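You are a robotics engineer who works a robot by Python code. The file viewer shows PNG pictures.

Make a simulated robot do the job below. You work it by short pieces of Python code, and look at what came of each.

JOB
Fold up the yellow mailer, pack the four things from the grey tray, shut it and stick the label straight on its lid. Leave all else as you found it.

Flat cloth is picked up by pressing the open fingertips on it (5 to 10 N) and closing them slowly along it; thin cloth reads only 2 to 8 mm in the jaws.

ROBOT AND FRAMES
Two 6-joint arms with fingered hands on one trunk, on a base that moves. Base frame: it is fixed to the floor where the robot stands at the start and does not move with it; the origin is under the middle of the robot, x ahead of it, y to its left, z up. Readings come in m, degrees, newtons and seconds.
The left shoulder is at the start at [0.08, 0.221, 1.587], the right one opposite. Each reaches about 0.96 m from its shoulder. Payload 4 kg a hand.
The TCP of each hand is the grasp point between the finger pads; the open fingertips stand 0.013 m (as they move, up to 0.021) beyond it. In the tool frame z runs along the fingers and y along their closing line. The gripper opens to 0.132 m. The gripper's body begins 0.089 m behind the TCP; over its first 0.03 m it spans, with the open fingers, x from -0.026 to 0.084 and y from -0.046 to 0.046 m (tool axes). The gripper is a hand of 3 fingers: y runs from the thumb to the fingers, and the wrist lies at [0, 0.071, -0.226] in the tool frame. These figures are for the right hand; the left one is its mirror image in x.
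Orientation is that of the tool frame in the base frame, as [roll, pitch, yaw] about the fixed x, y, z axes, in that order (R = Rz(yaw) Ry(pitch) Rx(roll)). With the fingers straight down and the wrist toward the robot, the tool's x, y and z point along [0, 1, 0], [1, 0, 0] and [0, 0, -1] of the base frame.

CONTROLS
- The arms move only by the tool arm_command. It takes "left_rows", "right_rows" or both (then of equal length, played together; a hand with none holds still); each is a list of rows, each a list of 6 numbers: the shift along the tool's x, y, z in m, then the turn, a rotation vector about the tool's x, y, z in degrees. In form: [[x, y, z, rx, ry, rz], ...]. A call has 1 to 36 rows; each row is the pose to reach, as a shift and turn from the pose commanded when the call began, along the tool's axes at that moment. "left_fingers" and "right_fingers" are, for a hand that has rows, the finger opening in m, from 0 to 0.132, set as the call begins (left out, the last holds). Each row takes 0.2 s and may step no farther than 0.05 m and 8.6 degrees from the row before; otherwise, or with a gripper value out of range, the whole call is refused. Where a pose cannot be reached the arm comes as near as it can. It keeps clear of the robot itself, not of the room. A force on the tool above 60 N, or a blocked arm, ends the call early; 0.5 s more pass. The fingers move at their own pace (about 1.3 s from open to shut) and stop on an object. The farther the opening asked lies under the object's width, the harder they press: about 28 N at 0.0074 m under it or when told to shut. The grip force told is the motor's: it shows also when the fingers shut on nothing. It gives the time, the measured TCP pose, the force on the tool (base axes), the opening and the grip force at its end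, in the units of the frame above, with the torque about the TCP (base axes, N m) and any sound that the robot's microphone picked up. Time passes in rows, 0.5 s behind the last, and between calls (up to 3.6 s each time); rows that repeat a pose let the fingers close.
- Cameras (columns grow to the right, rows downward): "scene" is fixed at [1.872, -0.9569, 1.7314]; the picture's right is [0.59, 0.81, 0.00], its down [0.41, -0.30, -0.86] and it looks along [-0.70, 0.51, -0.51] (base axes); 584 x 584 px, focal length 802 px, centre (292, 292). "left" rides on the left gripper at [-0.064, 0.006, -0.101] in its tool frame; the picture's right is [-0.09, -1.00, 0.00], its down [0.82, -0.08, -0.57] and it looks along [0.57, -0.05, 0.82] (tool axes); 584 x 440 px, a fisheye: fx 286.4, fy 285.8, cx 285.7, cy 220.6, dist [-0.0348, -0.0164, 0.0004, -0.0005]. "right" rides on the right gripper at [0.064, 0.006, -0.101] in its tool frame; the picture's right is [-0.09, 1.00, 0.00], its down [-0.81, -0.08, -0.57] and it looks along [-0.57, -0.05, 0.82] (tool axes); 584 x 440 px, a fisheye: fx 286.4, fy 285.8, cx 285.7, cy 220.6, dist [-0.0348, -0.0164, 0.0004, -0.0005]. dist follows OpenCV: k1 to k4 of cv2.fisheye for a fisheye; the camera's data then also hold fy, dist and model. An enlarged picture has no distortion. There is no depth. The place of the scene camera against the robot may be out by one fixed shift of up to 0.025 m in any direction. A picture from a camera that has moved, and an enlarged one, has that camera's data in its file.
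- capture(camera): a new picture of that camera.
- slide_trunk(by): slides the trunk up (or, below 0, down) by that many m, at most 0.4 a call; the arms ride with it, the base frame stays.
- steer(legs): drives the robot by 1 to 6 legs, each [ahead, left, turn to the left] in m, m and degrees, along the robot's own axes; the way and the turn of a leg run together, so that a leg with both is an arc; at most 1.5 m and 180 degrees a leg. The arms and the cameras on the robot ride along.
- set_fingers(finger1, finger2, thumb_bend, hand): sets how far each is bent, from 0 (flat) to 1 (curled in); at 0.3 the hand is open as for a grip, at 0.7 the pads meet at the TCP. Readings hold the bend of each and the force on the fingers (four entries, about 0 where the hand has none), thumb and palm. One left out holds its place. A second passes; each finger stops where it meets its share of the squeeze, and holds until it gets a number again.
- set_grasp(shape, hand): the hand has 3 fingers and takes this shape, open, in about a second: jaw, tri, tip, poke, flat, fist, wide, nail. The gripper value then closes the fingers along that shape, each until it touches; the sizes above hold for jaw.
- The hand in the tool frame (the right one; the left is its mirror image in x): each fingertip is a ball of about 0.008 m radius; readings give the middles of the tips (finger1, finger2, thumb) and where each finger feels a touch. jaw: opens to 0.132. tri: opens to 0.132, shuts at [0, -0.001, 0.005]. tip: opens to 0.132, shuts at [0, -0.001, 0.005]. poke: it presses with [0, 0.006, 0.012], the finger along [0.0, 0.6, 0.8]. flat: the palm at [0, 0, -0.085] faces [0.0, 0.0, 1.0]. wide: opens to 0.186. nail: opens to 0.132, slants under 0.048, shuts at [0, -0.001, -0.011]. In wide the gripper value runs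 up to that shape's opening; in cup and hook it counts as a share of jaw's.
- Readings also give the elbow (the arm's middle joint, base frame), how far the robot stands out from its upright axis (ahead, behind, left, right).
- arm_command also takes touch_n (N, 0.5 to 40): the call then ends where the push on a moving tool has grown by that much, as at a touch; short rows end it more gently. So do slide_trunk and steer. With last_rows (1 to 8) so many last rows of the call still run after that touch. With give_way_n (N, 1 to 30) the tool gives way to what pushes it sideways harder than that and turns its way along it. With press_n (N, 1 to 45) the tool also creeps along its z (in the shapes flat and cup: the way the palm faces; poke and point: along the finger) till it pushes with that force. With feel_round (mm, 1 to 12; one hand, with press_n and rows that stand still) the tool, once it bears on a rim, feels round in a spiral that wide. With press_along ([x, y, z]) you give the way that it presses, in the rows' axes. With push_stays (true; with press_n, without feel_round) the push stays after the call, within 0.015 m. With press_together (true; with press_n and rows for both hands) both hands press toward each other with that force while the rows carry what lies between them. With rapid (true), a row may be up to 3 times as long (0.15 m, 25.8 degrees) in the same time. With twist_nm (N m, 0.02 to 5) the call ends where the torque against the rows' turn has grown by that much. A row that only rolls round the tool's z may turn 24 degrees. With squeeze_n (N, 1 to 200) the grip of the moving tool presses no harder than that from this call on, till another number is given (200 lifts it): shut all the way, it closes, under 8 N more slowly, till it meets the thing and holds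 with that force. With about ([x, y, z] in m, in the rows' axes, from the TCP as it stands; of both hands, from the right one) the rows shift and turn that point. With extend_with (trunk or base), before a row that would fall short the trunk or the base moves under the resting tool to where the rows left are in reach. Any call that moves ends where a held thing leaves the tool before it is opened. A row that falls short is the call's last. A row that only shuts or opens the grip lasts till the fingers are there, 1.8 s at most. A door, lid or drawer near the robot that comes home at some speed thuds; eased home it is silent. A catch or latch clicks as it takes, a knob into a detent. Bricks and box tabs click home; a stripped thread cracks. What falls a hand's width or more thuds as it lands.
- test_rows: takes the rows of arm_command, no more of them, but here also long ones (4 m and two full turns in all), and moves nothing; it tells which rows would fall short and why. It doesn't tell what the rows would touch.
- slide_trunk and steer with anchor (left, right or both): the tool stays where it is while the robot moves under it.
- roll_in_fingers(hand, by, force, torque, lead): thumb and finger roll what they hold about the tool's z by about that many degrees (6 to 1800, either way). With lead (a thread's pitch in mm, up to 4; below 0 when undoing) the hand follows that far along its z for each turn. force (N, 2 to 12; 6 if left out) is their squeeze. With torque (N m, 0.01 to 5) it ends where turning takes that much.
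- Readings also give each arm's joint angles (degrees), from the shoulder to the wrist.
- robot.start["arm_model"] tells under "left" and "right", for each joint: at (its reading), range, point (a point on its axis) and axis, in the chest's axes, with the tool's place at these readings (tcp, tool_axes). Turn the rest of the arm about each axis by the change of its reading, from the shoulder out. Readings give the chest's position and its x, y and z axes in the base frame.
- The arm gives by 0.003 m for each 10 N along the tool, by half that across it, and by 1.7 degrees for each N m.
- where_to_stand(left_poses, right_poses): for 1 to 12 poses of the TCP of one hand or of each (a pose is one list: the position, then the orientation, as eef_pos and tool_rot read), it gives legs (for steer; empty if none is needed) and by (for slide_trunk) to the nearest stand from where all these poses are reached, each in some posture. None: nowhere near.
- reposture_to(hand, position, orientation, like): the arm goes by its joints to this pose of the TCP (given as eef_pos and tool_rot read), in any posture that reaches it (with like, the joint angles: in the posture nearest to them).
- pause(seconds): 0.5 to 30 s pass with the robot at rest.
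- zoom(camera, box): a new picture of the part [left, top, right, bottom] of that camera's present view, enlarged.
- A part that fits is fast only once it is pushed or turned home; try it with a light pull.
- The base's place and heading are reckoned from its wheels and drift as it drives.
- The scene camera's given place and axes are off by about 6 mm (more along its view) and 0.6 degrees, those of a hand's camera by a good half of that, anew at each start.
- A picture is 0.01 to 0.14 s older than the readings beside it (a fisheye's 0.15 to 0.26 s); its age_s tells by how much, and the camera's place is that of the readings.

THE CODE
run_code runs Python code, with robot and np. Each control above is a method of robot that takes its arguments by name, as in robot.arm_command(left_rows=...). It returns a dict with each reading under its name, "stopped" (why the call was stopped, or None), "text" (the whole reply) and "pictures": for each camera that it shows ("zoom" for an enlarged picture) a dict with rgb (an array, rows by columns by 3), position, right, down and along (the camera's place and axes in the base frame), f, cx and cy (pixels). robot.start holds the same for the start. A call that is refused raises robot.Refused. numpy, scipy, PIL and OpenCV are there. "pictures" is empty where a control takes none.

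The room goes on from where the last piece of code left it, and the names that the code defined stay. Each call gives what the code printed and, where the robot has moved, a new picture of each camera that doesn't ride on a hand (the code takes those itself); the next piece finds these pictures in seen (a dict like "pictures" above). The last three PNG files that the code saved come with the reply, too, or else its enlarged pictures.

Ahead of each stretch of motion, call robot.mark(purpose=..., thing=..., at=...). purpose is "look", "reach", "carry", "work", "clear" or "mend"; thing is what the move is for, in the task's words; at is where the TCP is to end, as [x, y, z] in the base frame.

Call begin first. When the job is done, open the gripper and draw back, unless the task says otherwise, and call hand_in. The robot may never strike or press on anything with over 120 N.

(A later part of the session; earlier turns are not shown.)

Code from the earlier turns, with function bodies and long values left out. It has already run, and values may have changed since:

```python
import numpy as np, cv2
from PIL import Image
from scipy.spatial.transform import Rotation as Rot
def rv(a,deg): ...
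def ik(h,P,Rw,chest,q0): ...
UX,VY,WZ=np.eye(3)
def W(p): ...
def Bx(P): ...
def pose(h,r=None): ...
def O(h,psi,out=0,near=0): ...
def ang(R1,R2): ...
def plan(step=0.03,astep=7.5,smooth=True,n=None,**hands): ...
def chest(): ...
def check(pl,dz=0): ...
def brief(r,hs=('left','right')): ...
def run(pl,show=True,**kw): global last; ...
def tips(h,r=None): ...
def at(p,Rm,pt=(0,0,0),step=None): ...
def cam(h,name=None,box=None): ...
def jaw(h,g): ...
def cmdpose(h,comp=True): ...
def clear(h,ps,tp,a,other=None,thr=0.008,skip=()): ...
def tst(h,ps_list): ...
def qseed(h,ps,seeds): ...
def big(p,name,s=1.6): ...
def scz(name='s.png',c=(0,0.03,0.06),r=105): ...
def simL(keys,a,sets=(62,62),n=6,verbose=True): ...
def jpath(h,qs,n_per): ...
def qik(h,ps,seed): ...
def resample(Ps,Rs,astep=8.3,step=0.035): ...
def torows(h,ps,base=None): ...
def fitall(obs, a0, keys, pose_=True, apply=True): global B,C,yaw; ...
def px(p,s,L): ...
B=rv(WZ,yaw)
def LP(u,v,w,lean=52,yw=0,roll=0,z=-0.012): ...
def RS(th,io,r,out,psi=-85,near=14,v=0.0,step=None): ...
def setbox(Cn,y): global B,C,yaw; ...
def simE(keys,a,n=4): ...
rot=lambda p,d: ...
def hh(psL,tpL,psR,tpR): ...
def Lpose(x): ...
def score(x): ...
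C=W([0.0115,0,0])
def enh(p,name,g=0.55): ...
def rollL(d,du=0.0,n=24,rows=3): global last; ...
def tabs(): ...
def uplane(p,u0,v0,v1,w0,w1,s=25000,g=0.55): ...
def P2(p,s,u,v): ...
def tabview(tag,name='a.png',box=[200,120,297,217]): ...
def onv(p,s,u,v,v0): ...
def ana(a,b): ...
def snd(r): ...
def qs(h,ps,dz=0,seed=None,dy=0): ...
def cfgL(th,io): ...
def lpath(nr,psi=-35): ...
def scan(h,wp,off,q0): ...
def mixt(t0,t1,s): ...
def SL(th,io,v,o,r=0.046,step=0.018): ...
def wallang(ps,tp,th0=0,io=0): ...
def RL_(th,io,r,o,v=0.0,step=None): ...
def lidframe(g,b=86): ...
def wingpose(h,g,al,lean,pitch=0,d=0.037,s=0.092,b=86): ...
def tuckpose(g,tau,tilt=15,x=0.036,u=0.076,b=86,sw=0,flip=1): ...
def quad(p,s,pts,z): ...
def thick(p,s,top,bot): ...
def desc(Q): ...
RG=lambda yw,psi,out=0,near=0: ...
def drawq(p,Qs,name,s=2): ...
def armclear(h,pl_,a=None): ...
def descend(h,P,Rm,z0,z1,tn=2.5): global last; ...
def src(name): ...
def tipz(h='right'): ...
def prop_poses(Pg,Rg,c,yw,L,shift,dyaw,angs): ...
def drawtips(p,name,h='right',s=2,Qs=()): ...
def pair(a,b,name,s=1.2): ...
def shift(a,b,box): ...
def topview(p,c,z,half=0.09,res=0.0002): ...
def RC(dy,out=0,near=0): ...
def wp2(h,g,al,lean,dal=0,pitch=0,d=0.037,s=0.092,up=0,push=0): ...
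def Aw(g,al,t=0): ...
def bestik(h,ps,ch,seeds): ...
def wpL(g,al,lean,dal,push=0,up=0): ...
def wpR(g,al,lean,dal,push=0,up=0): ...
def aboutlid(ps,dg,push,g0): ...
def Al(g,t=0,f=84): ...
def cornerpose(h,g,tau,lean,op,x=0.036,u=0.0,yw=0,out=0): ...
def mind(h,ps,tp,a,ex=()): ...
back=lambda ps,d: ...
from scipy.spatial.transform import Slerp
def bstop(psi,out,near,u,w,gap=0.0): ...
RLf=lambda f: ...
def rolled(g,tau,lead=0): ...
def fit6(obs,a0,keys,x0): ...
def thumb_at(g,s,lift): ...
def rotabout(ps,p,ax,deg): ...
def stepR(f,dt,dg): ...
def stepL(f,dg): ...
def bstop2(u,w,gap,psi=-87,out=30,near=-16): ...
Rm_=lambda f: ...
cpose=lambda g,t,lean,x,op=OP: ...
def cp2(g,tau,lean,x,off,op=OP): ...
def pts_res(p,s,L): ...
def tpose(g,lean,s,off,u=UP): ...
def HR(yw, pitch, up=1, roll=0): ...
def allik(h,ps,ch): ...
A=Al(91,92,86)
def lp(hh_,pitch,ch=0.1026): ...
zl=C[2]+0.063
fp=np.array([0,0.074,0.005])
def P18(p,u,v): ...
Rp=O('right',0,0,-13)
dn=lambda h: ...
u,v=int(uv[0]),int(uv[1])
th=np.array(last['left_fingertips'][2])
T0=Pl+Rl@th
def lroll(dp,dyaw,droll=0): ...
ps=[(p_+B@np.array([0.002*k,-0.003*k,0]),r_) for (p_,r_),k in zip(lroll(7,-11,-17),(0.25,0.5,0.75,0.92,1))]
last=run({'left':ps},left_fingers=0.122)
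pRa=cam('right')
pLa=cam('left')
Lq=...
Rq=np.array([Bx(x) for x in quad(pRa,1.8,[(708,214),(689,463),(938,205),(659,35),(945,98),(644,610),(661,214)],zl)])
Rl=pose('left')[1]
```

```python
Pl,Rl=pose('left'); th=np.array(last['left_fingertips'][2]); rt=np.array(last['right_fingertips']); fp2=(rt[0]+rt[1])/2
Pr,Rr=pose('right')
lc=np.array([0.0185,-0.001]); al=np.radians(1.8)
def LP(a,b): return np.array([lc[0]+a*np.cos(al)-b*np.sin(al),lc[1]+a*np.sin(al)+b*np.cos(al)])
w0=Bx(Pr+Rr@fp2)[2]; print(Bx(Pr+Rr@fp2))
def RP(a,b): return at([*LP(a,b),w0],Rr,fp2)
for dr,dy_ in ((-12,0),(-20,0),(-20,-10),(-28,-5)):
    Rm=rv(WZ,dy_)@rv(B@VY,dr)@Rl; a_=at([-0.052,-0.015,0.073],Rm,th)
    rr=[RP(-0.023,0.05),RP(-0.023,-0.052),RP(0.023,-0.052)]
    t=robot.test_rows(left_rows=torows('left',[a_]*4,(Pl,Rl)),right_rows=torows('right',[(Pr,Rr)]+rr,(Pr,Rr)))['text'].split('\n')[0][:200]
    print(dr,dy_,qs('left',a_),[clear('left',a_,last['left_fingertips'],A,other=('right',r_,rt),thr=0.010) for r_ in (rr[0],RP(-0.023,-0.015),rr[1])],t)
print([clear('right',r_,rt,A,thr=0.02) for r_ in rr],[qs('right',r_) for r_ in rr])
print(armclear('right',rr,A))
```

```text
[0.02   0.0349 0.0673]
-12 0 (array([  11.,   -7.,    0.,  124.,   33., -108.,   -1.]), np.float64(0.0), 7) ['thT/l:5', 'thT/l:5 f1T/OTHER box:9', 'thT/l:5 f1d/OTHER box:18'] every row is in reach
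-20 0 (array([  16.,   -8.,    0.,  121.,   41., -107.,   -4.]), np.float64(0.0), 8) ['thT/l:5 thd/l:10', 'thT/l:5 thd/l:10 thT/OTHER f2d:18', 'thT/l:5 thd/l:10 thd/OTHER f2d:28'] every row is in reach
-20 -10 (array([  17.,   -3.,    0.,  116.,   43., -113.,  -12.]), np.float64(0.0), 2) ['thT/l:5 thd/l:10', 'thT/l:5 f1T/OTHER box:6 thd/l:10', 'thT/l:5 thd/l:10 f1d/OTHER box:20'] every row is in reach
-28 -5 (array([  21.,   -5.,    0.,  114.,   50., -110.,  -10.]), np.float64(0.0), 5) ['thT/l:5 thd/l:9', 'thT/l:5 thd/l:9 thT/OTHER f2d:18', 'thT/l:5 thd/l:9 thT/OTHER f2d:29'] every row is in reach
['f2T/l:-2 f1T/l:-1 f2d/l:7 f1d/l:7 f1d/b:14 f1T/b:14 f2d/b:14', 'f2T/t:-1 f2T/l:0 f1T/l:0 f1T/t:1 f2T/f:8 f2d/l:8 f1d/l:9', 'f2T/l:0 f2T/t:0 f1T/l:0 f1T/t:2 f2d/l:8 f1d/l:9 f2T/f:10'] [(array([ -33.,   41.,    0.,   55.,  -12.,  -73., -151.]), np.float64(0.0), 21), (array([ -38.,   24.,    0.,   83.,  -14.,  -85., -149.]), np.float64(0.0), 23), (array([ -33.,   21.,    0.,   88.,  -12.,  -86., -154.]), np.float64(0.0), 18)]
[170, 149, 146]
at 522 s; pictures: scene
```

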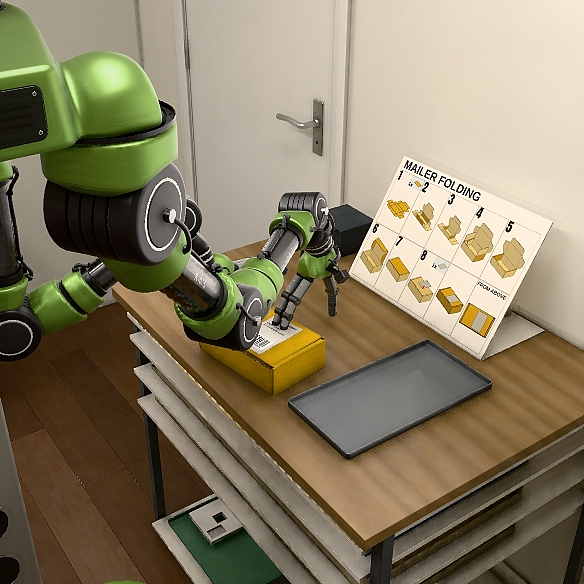

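```python
Rm=rv(B@VY,-24)@Rl; sl=Slerp([0,1],Rot.from_matrix([Rl,Rm]))
wl=[at([0.0,-0.05,0.087],sl(0.35).as_matrix(),th),at([-0.042,-0.026,0.085],sl(0.88).as_matrix(),th),at([-0.054,-0.018,0.076],Rm,th)]
pl=plan(left=wl,step=0.025); check(pl)
print([clear('left',a_,last['left_fingertips'],A,other=('right',(Pr,Rr),rt),thr=0.010) for a_ in pl['left']])
robot.mark(purpose='work',thing='yellow mailer',at=[float(x) for x in wl[-1][0]-[0,0,0.004]])
last=run(pl)
if not last['stopped']:
    last=robot.arm_command(left_rows=[[0,0,0,0,0,0]]*5,press_n=9,push_stays=True,press_along=dn('left'))
    brief(last); tipz('left'); print(tips('left')); print(tips('right'))
pLa=cam('left'); big(pLa,'l.png',1.8)
pz=cam('scene','z.png',[u-60,v-55,u+60,v+65])
```

```text
left rows 5 err 0.0 min margin (8, array([  15.,  -10.,    0.,  124.,   42., -107.,   -1.])) end [  19.   -8.    0.  119.   46. -107.   -5.]
every row is in reach
left fingertips at the last pose, as now bent (base frame): [[0.714, -0.173, 0.976], [0.696, -0.169, 0.961], [0.767, -0.262, 0.879]]
['', '', '', '', 'thT/l:8']
left tcp [-0.0859  0.0287  0.1246] F [ 0.4548  0.7701 -0.6   ] w 0.1228 ff [0.0, 0.0, 0.1, 0.0, 0.0, 0.0]
t 523.3 stopped None ["left joints allow a turn about the tool's z of: [150.0, -140.0]"]
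left tcp [-0.0857  0.0273  0.1152] F [-0.9794 -2.5379  8.5   ] w 0.122 ff [0.0, 0.0, 0.0, 0.0, 8.8, 0.0]
right tcp [0.0196 0.1074 0.0547] F [ 0.3293 -1.0255  8.    ] w 0.1313 ff [3.7, 4.1, 0.0, 0.0, 0.1, 0.1]
t 524.9 stopped None ["left joints allow a turn about the tool's z of: [150.0, -140.0]"]
tcp [ 0.7326 -0.2192  0.9189] tipz [np.float64(0.9672), np.float64(0.9517), np.float64(0.8743)] y [ 0.0688  0.0689 -0.0683] w 0.122 ff [0.0, 0.0, 0.0, 0.0, 8.8, 0.0]
touch rel (mm) [None, None, array([ 5.3, -7. ,  7. ])]
[[-0.1014  0.0756  0.1635]
 [-0.119   0.0797  0.148 ]
 [-0.0552 -0.0148  0.0706]]
[[0.0314 0.0345 0.067 ]
 [0.0076 0.034  0.0676]
 [0.0198 0.1798 0.0327]]
at 525 s; pictures: scene, l.png, z.png
```

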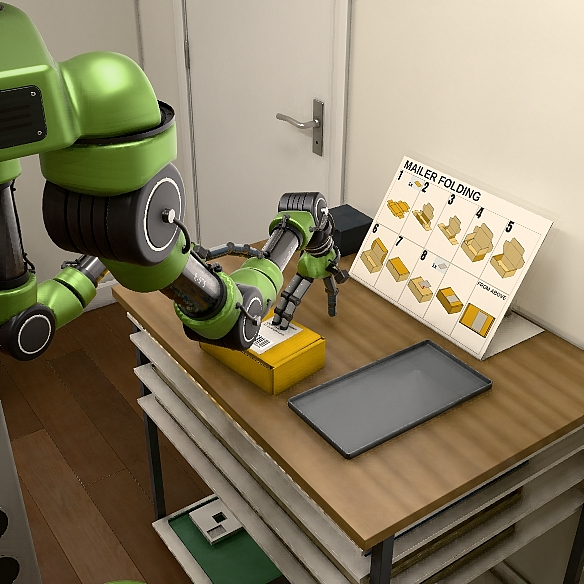

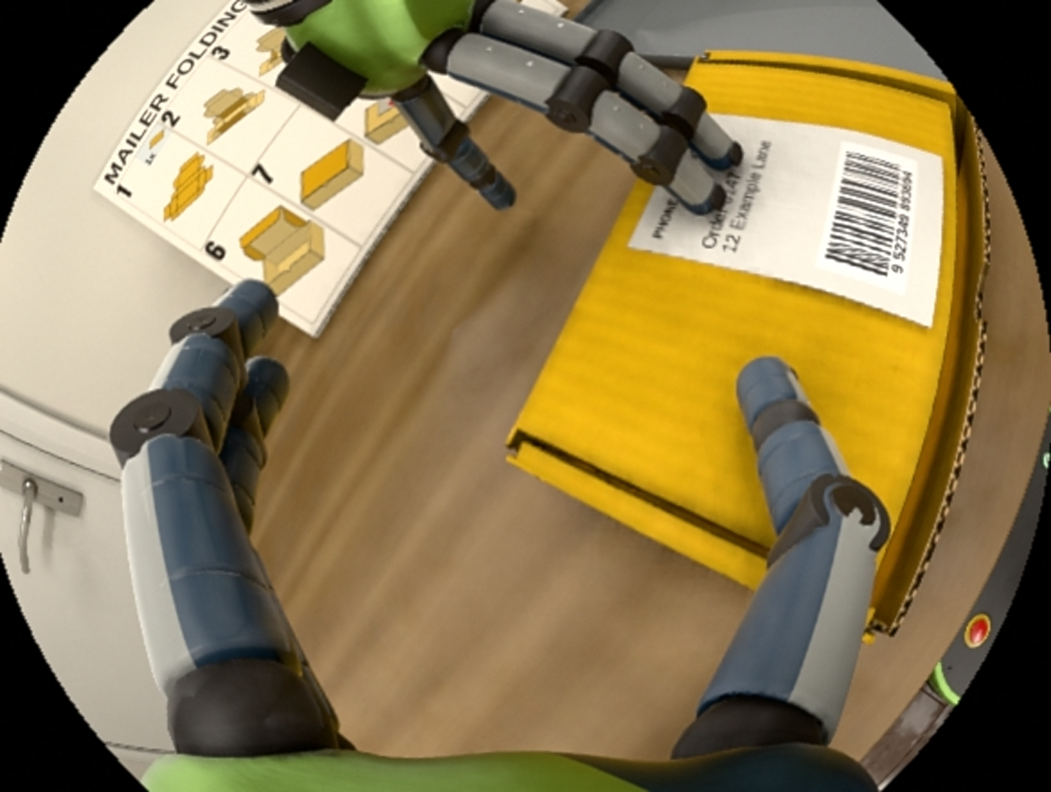

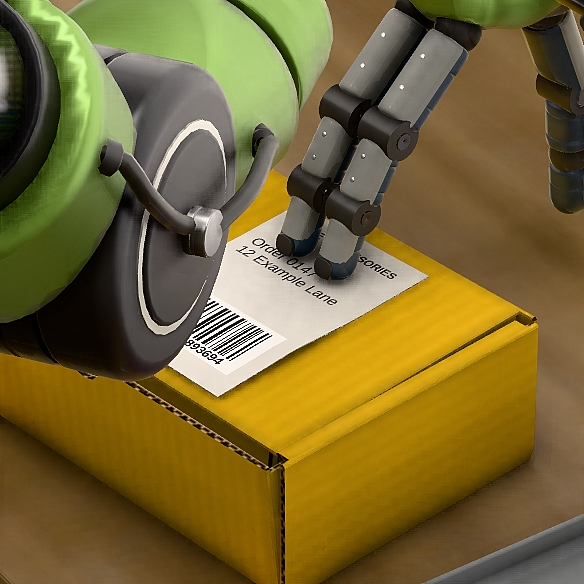

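```python
Pr,Rr=pose('right'); rt=np.array(last['right_fingertips']); fp2=(rt[0]+rt[1])/2; s0=Bx(Pr+Rr@fp2); w0=s0[2]; print(s0)
def wipe(start,pts,step=0.008):
    ps=[]; cur=np.array(start[:2])
    for a_,b_ in pts:
        t=LP(a_,b_); n=max(1,int(np.ceil(np.linalg.norm(t-cur)/step)))
        ps+=[at([*(cur+(t-cur)*k/n),w0],Rr,fp2) for k in range(1,n+1)]; cur=t
    return ps
ps=wipe(s0,[(0.011,0.018),(0.011,-0.052)])
print(len(ps),tst('right',ps))
robot.mark(purpose='work',thing='label',at=[float(x) for x in ps[-1][0]])
last=robot.arm_command(right_rows=torows('right',ps,(Pr,Rr)),press_n=7,push_stays=True,press_along=dn('right'))
brief(last); tipz('right'); print(tips('right')); print(tips('left'))
pLa=cam('left'); big(pLa,'l.png',1.8)
pRa=cam('right'); big(pRa,'r.png',1.8)
pz=cam('scene','z.png',[u-60,v-55,u+60,v+65])
```

```text
[0.0195 0.0343 0.0673]
12 every row is in reach
left tcp [-0.0857  0.0282  0.1167] F [-1.8186  1.2299  8.3   ] w 0.123 ff [0.1, 0.0, 0.0, 0.0, 8.6, 0.0]
right tcp [0.0299 0.022  0.0524] F [-0.0042  2.8071  5.7   ] w 0.1309 ff [3.1, 2.4, 0.0, 0.1, 0.0, 0.0]
t 527.9 stopped None ["right joints allow a turn about the tool's z of: [70.0, -20.0]"]
tcp [ 0.8483 -0.2165  0.8561] tipz [np.float64(0.8682), np.float64(0.8689), np.float64(0.8342)] y [ 0.0737  0.0743 -0.0756] w 0.1309 ff [3.1, 2.4, 0.0, 0.1, 0.0, 0.0]
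touch rel (mm) [array([-0.9, -0.9,  5.6]), array([ 0.4, -0.8,  6.8]), None]
[[ 0.0417 -0.0509  0.0645]
 [ 0.0179 -0.0514  0.0652]
 [ 0.03    0.0944  0.0305]]
[[-0.1016  0.0763  0.1652]
 [-0.1192  0.0804  0.1497]
 [-0.0555 -0.0154  0.0705]]
at 528 s; pictures: scene, l.png, r.png, z.png
```

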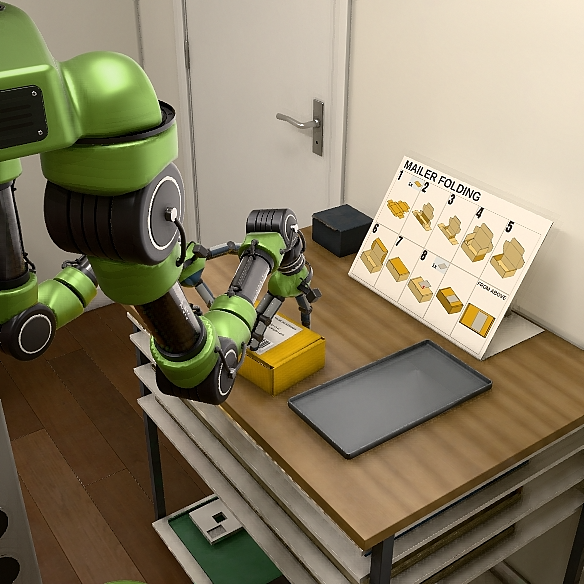

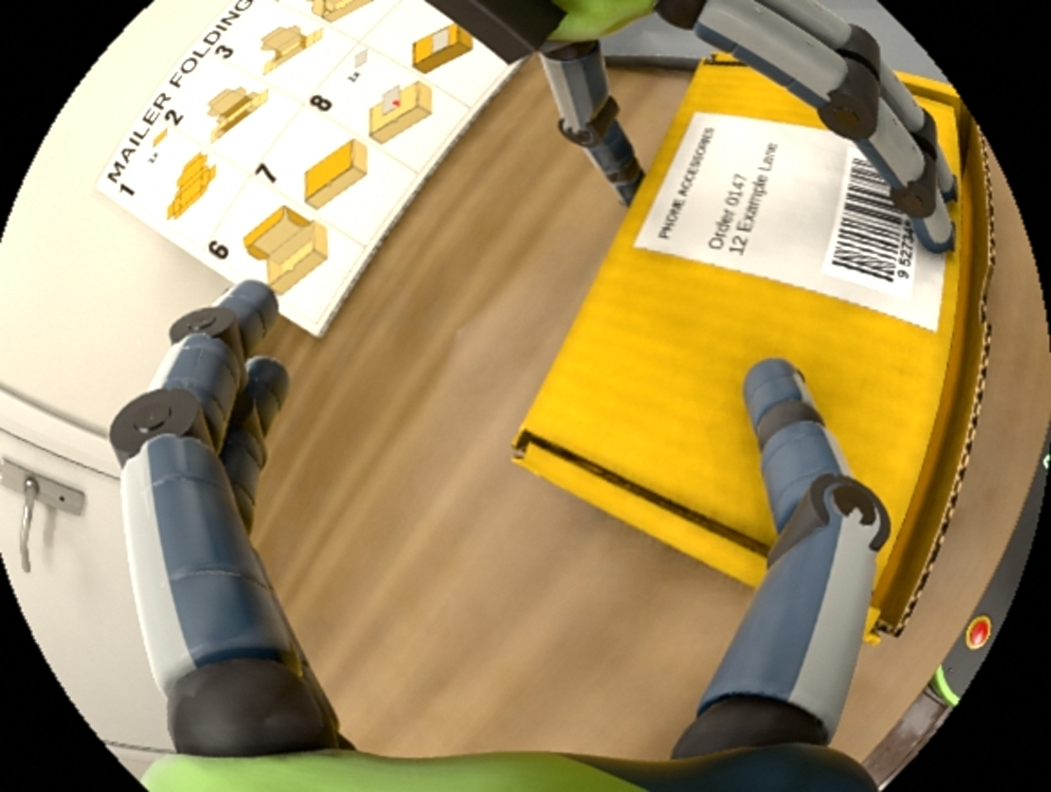

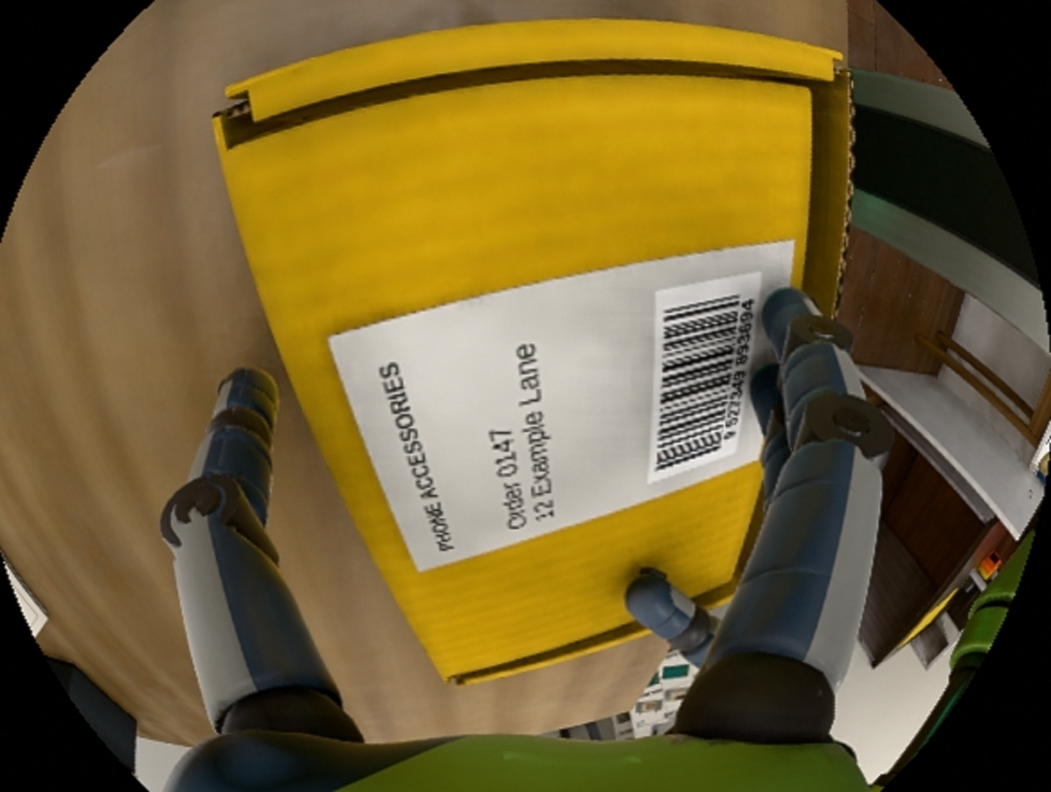

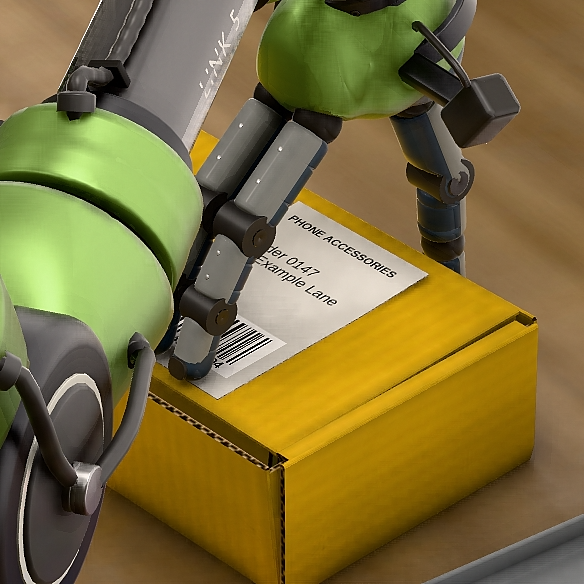

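```python
Rq=np.array([Bx(x) for x in quad(pRa,1.8,[(329,337),(419,572),(794,240),(227,149),(811,88)],C[2]+0.062)]); print(np.round(Rq,4))
Pr,Rr=pose('right'); rt=np.array(last['right_fingertips']); fp2=(rt[0]+rt[1])/2; s0=Bx(Pr+Rr@fp2); w0=s0[2]
ps=wipe(s0,[(0.023,-0.051),(0.023,0.053),(-0.023,0.053),(-0.023,-0.052)],0.0085)
print(len(ps),tst('right',ps))
robot.mark(purpose='work',thing='label',at=[float(x) for x in ps[-1][0]])
last=robot.arm_command(right_rows=torows('right',ps,(Pr,Rr)),press_n=7,push_stays=True,press_along=dn('right'))
brief(last); print(tips('right')); print(tips('left'))
pLa=cam('left'); big(pLa,'l.png',1.8)
pRa=cam('right'); big(pRa,'r.png',1.8)
pz=cam('scene','z.png',[u-60,v-55,u+60,v+65])
```

```text
[[ 0.0522  0.059   0.062 ]
 [-0.0287  0.0572  0.062 ]
 [ 0.0575 -0.0573  0.062 ]
 [ 0.0965  0.07    0.062 ]
 [ 0.0999 -0.062   0.062 ]]
34 every row is in reach
left tcp [-0.0858  0.0281  0.1163] F [-0.3481 -0.6774  9.4   ] w 0.1225 ff [0.0, 0.0, 0.0, 0.0, 9.6, 0.0]
right tcp [-0.0027  0.0199  0.0525] F [-0.3683  3.3338  6.5   ] w 0.131 ff [3.9, 2.8, 0.0, 0.1, 0.0, 0.1]
t 535.3 stopped None ["right joints allow a turn about the tool's z of: [70.0, -20.0]"]
[[ 0.0091 -0.0529  0.0646]
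 [-0.0147 -0.0534  0.0653]
 [-0.0026  0.0924  0.0306]]
[[-0.1017  0.0762  0.1646]
 [-0.1192  0.0803  0.1491]
 [-0.0555 -0.0158  0.0703]]
at 535 s; pictures: scene, l.png, r.png, z.png
```

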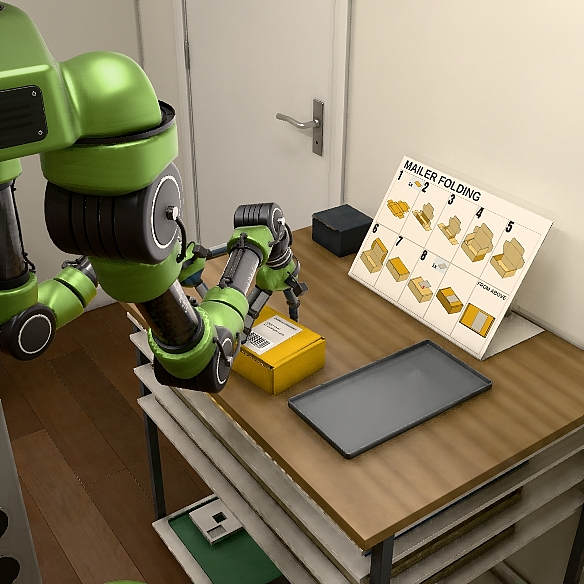

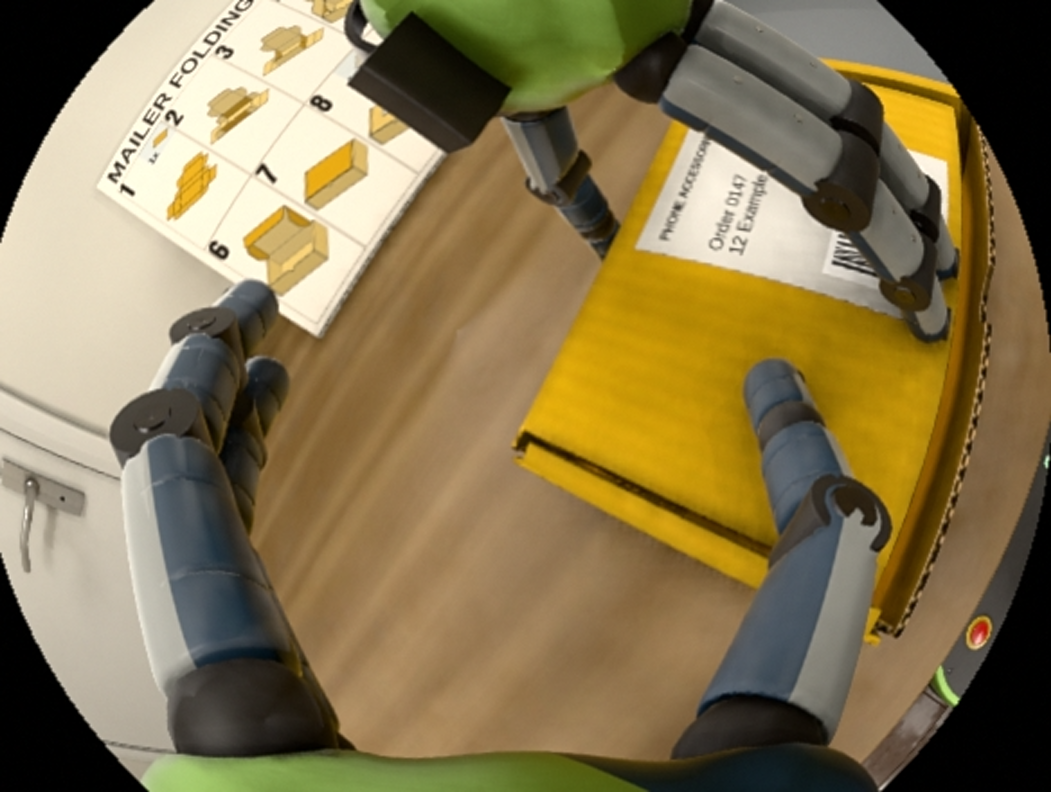

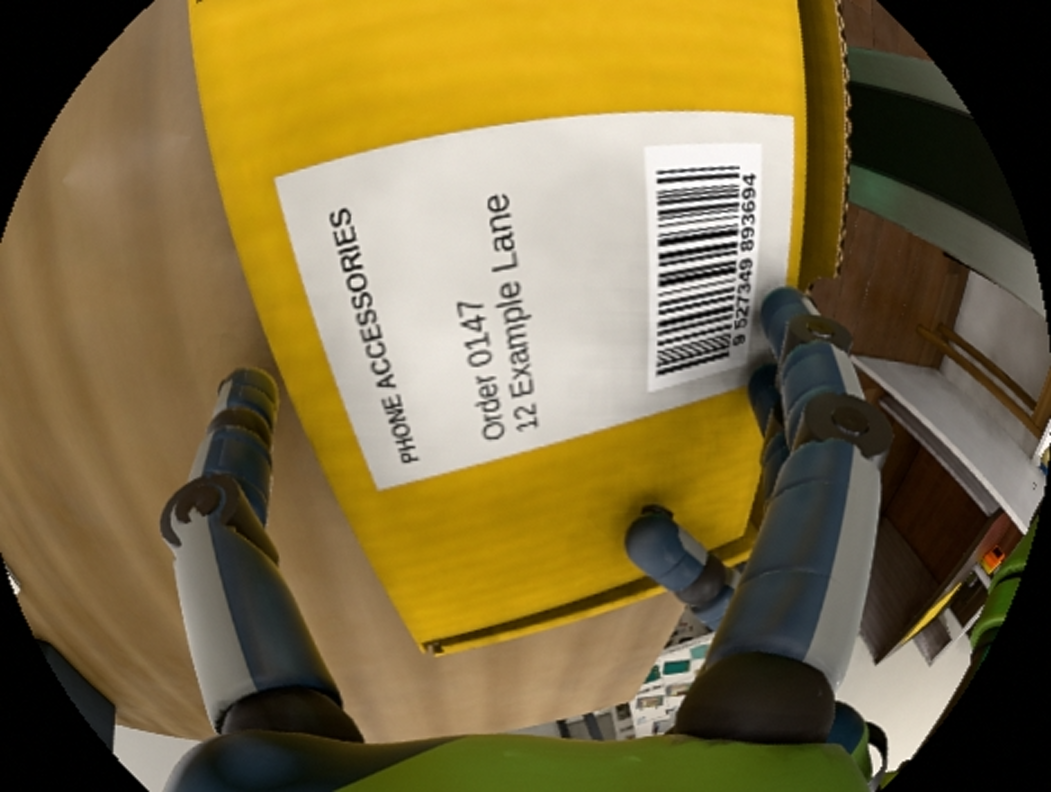

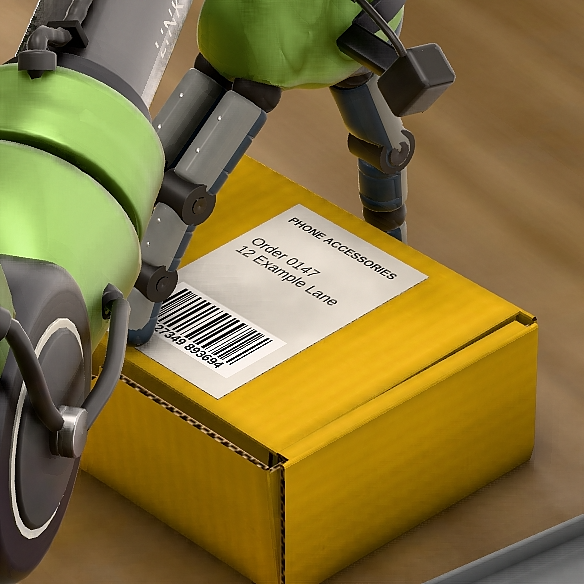

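```python
Pr,Rr=pose('right'); rt=np.array(last['right_fingertips']); fp2=(rt[0]+rt[1])/2; s0=Bx(Pr+Rr@fp2); w0=s0[2]
ps=wipe(s0,[(-0.011,-0.052),(-0.011,0.052)],0.0085)
print(len(ps),tst('right',ps))
robot.mark(purpose='work',thing='label',at=[float(x) for x in ps[-1][0]])
last=robot.arm_command(right_rows=torows('right',ps,(Pr,Rr)),press_n=7,press_along=dn('right'))
brief(last); print(tips('right')); print(tips('left'))
pLa=cam('left'); big(pLa,'l.png',1.8)
pz=cam('scene','z.png',[u-60,v-55,u+60,v+65])
```

```text
15 every row is in reach
left tcp [-0.0857  0.0279  0.1163] F [0.1674 2.3942 6.3   ] w 0.1222 ff [0.1, 0.0, 0.0, 0.1, 8.0, 0.0]
right tcp [0.0067 0.1209 0.0557] F [ 0.4193 -4.0391  7.8   ] w 0.131 ff [3.9, 4.5, 0.0, 0.0, 0.0, 0.1]
t 538.9 stopped None ["right joints allow a turn about the tool's z of: [60.0, -10.0]"]
[[ 0.0181  0.0487  0.0688]
 [-0.0053  0.0488  0.0687]
 [ 0.0068  0.1933  0.0334]]
[[-0.1017  0.0759  0.1648]
 [-0.1193  0.08    0.1493]
 [-0.0553 -0.0156  0.0701]]
at 539 s; pictures: scene, l.png, z.png
```

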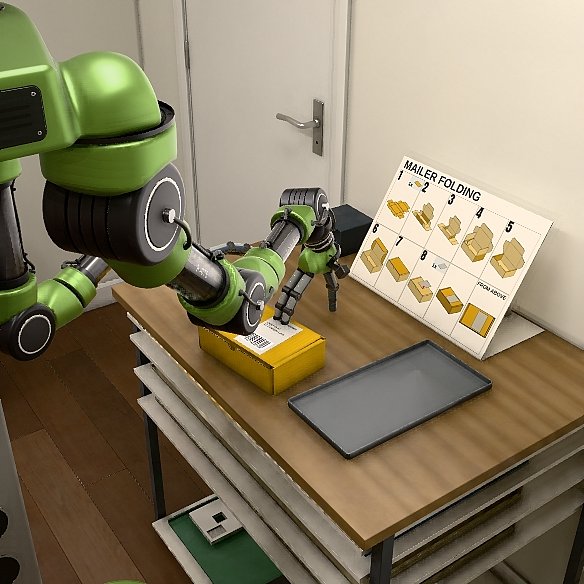

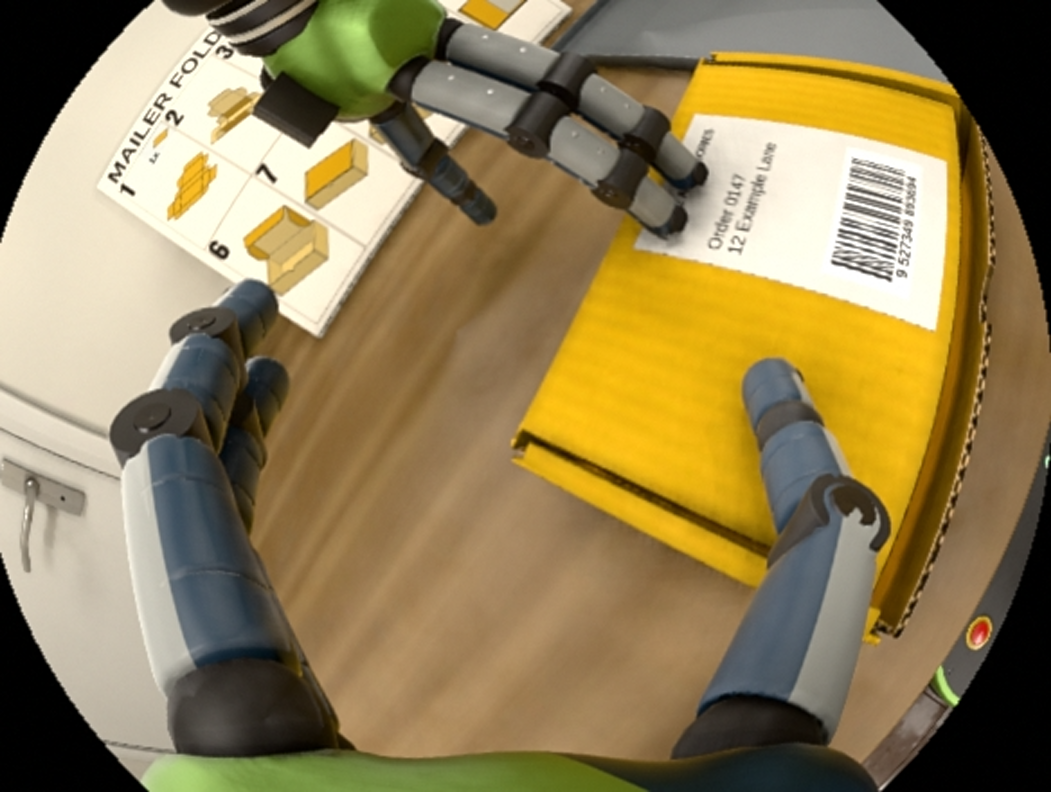

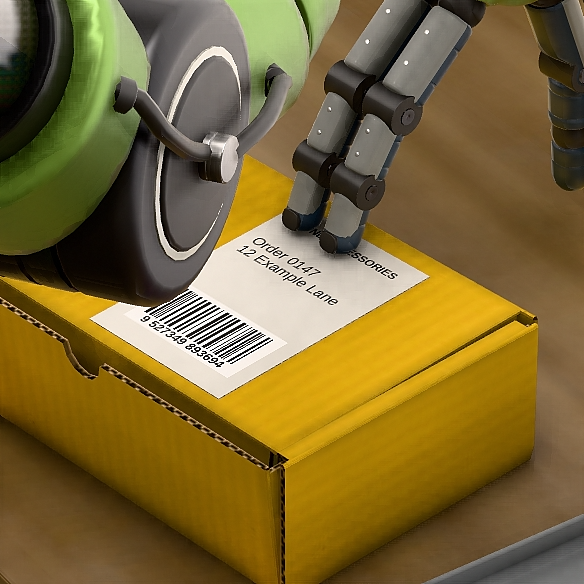

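```python
Pr,Rr=cmdpose('right'); Pl,Rl=cmdpose('left')
Rl2=rv(B@UX,18)@Rl
wr=[(Pr+B@np.array([0,-0.001,0.02]),Rr,0.012),(Pr+B@np.array([0.02,-0.01,0.085]),O('right',0,0,-7)),(W([0.13,0.02,0.23]),O('right',0,0,0))]
wl=[(Pl+B@np.array([0,0,0.003]),Rl,0.002),(Pl+B@np.array([-0.008,0,0.035]),rv(B@UX,4)@Rl),(W([-0.20,0.01,0.22]),Rl2)]
pl=plan(left=wl,right=wr,step=0.03); check(pl)
for a_,b_ in zip(pl['left'],pl['right']):
    print(np.round(Bx(a_[0]),3),np.round(Bx(b_[0]),3),clear('left',a_,last['left_fingertips'],A,other=('right',b_,last['right_fingertips']),thr=0.012),'|',clear('right',b_,last['right_fingertips'],A,thr=0.012))
```

```text
left rows 10 err 0.0 min margin (-1, array([  42.,   -5.,    0.,  126.,   56., -116.,  -22.])) end [  42.   -5.    0.  126.   56. -116.  -22.]
right rows 10 err 0.0 min margin (6, array([ -26.,   21.,    0.,  119.,  -13., -102., -166.])) end [ -26.   21.    0.  119.  -13. -102. -166.]
every row is in reach
left fingertips at the last pose, as now bent (base frame): [[0.604, -0.214, 1.086], [0.585, -0.207, 1.072], [0.653, -0.268, 0.967]]
right fingertips at the last pose, as now bent (base frame): [[0.967, -0.288, 1.025], [0.943, -0.29, 1.025], [0.945, -0.141, 1.029]]
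[-0.086  0.027  0.114] [0.006 0.122 0.061] thT/l:0 thd/l:4 | f2T/l:5 f1T/l:5
[-0.086  0.027  0.116] [0.007 0.121 0.077] thT/l:2 thd/l:6 | 
[-0.089  0.027  0.131] [0.014 0.118 0.105]  | 
[-0.095  0.027  0.152] [0.025 0.114 0.134]  | 
[-0.105  0.026  0.167] [0.037 0.107 0.155]  | 
[-0.118  0.024  0.181] [0.051 0.096 0.174]  | 
[-0.134  0.022  0.194] [0.067 0.081 0.192]  | 
[-0.153  0.019  0.205] [0.086 0.064 0.207]  | 
[-0.175  0.015  0.214] [0.107 0.043 0.22 ]  | 
[-0.2   0.01  0.22] [0.13 0.02 0.23]  |
at 539 s; pictures: scene
```

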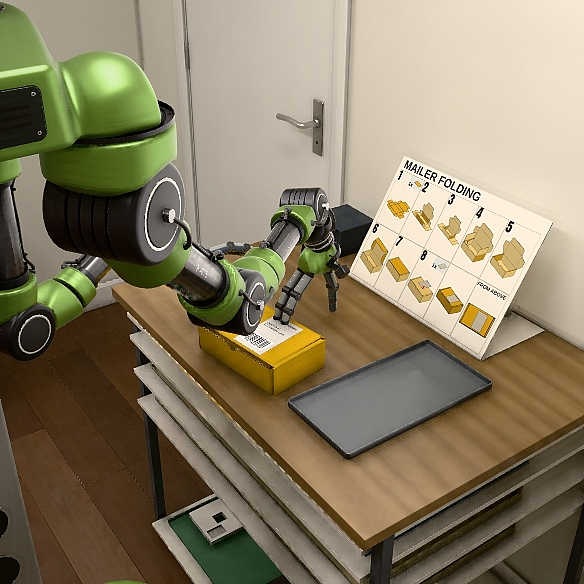

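```python
Rl2=rv(B@VY,18)@rv(B@UX,22)@Rl; sl=Slerp([0,1],Rot.from_matrix([Rl,Rl2]))
wl=[(Pl+B@np.array([0,0,0.003]),Rl,0.002),(Pl+B@np.array([-0.008,0,0.04]),sl(0.22).as_matrix()),(W([-0.20,0.01,0.22]),Rl2)]
wr[-1]=(W([0.13,0.02,0.23]),O('right',-8,0,0))
pl=plan(left=wl,right=wr,step=0.03); check(pl)
print([clear('left',a_,last['left_fingertips'],A,other=('right',b_,last['right_fingertips']),thr=0.012) for a_,b_ in zip(pl['left'],pl['right'])])
ok='every row' in robot.test_rows(**{h+'_rows':torows(h,ps) for h,ps in pl.items()})['text']
if ok:
    robot.mark(purpose='clear',thing='yellow mailer',at=[float(x) for x in wr[-1][0]])
    last=run(pl,left_fingers=0.132,right_fingers=0.132)
    pRa=cam('right'); big(pRa,'r.png',1.8)
    pz=scz('z.png',c=(0,0,0.04),r=75)
```

```text
left rows 10 err 0.0 min margin (1, array([  38.,   -6.,    0.,  133.,   40., -114.,  -31.])) end [  38.   -6.    0.  133.   40. -114.  -31.]
right rows 10 err 0.0 min margin (11, array([ -28.,   22.,    0.,  118.,  -19., -103., -161.])) end [ -28.   22.    0.  118.  -19. -103. -161.]
every row is in reach
left fingertips at the last pose, as now bent (base frame): [[0.624, -0.217, 1.089], [0.603, -0.209, 1.083], [0.633, -0.266, 0.959]]
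right fingertips at the last pose, as now bent (base frame): [[0.956, -0.29, 1.025], [0.933, -0.288, 1.025], [0.955, -0.141, 1.029]]
['thT/l:0 thd/l:4', 'thT/l:2 thd/l:6', '', '', '', '', '', '', '', '']
left tcp [-0.2002  0.0125  0.2201] F [ 0.2553  0.7841 -0.5   ] w 0.1322 ff [0.1, 0.0, 0.0, 0.1, 0.0, 0.0]
right tcp [0.132  0.015  0.2293] F [-0.0858  0.2065  0.    ] w 0.1306 ff [0.0, 0.0, 0.0, 0.1, 0.1, 0.1]
t 542.2 stopped None ["left joints allow a turn about the tool's z of: [80.0, 0.0]", "right joints allow a turn about the tool's z of: [30.0, -10.0]"]
at 542 s; pictures: scene, r.png, z.png
```

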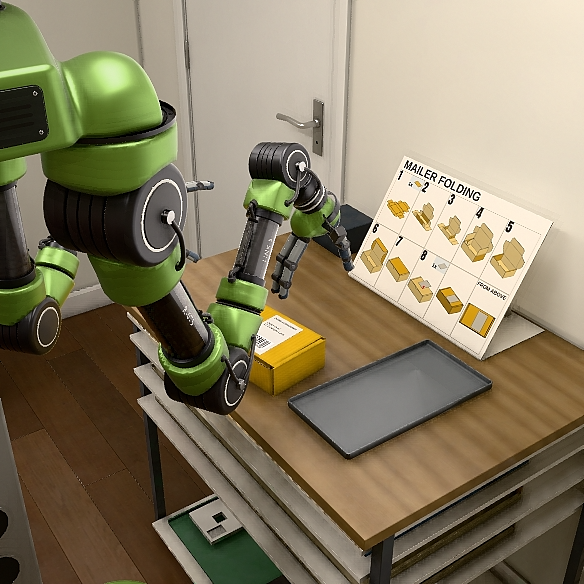

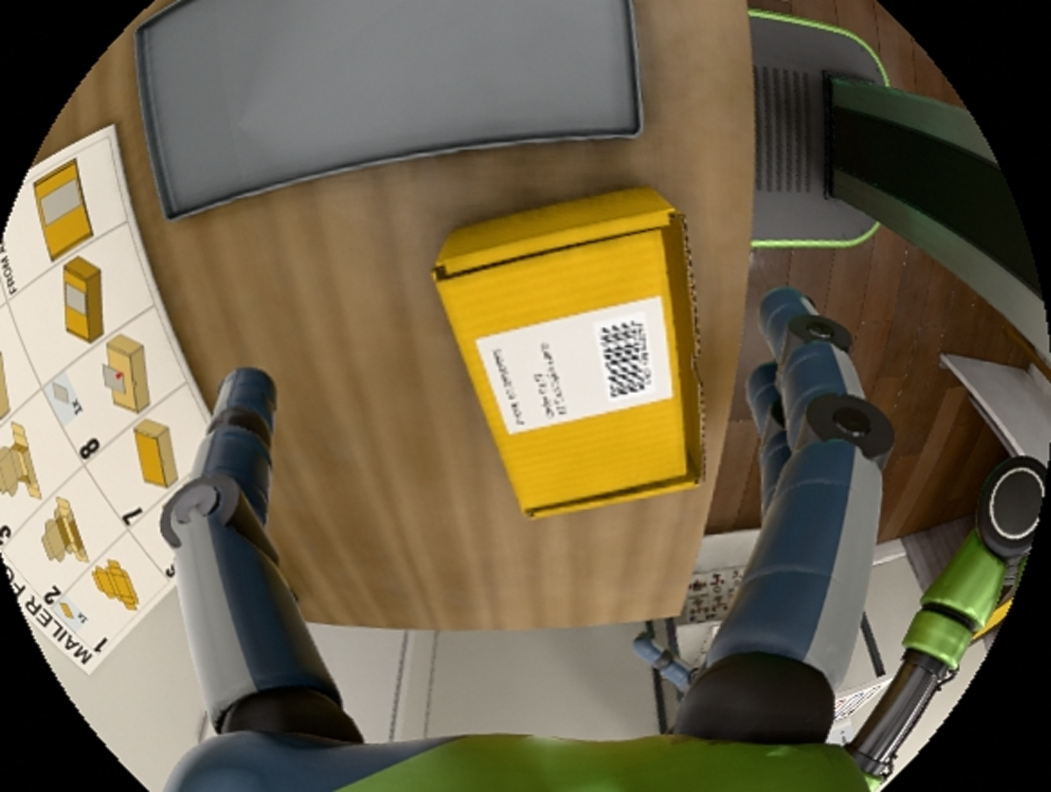

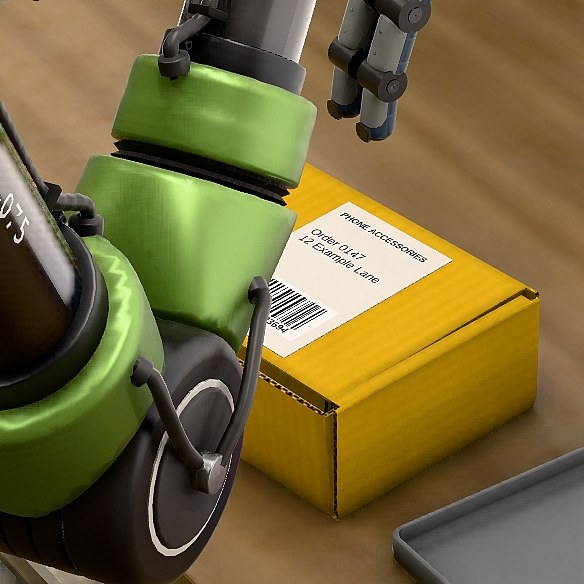

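```python
last=robot.pause(seconds=4)
pRz=cam('right','rz.png',[215,90,415,290])
im,f_=topview(pRz,W([0.0,0.0,0]),C[2]+0.062,half=0.13,res=0.0003); Image.fromarray(im).save('t.png')
s_=cam('scene')
Image.fromarray(np.hstack([robot.start['pictures']['scene']['rgb'],s_['rgb']])).save('cmp.png')
```

```text
at 546 s; pictures: scene, rz.png, t.png, cmp.png
```

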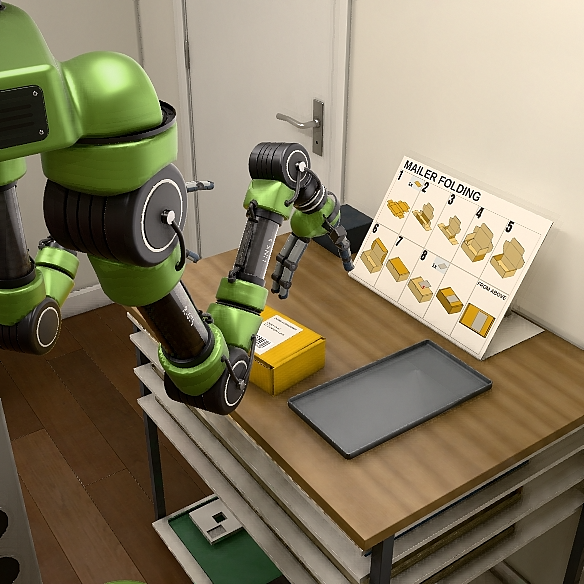

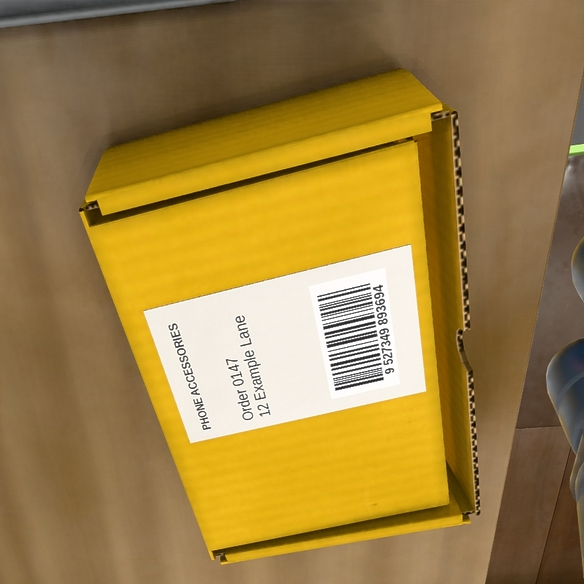

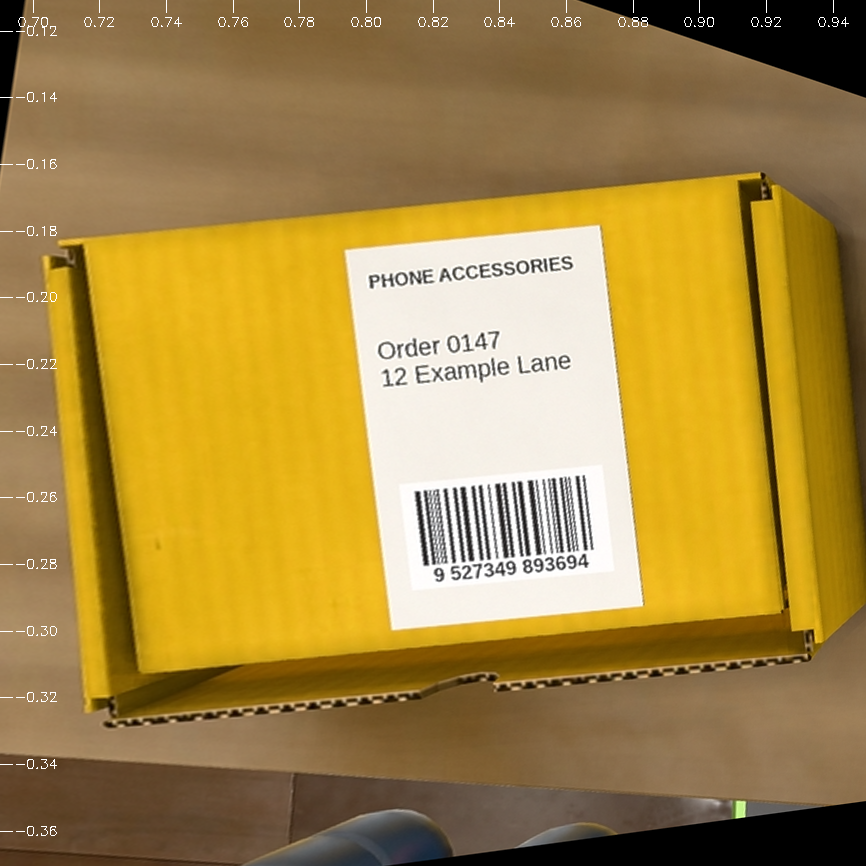

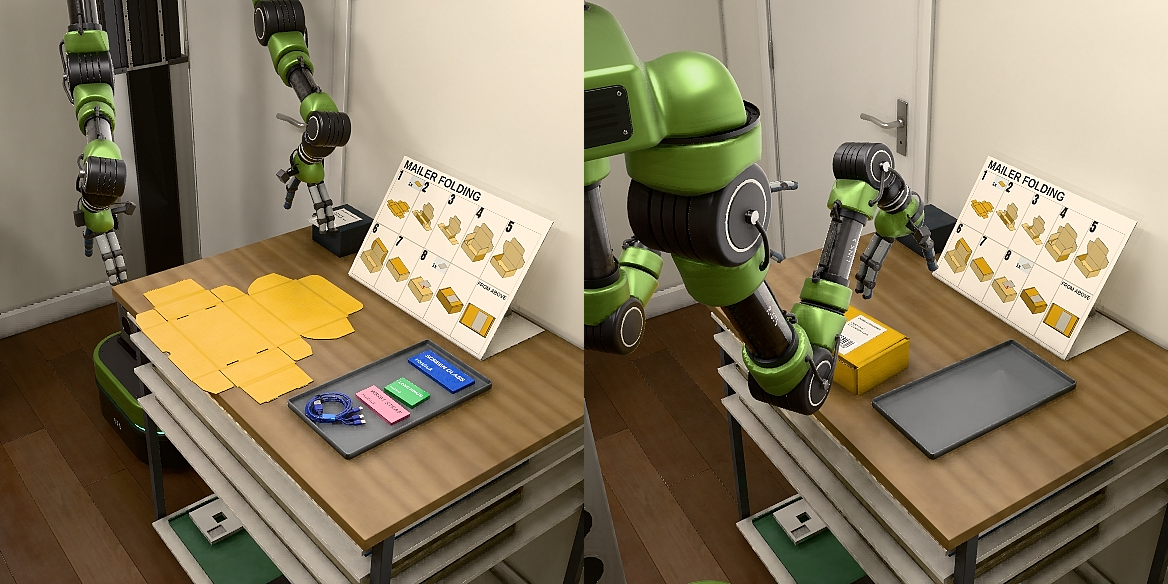

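Request:
hand_in()

```text
Handed in.
```

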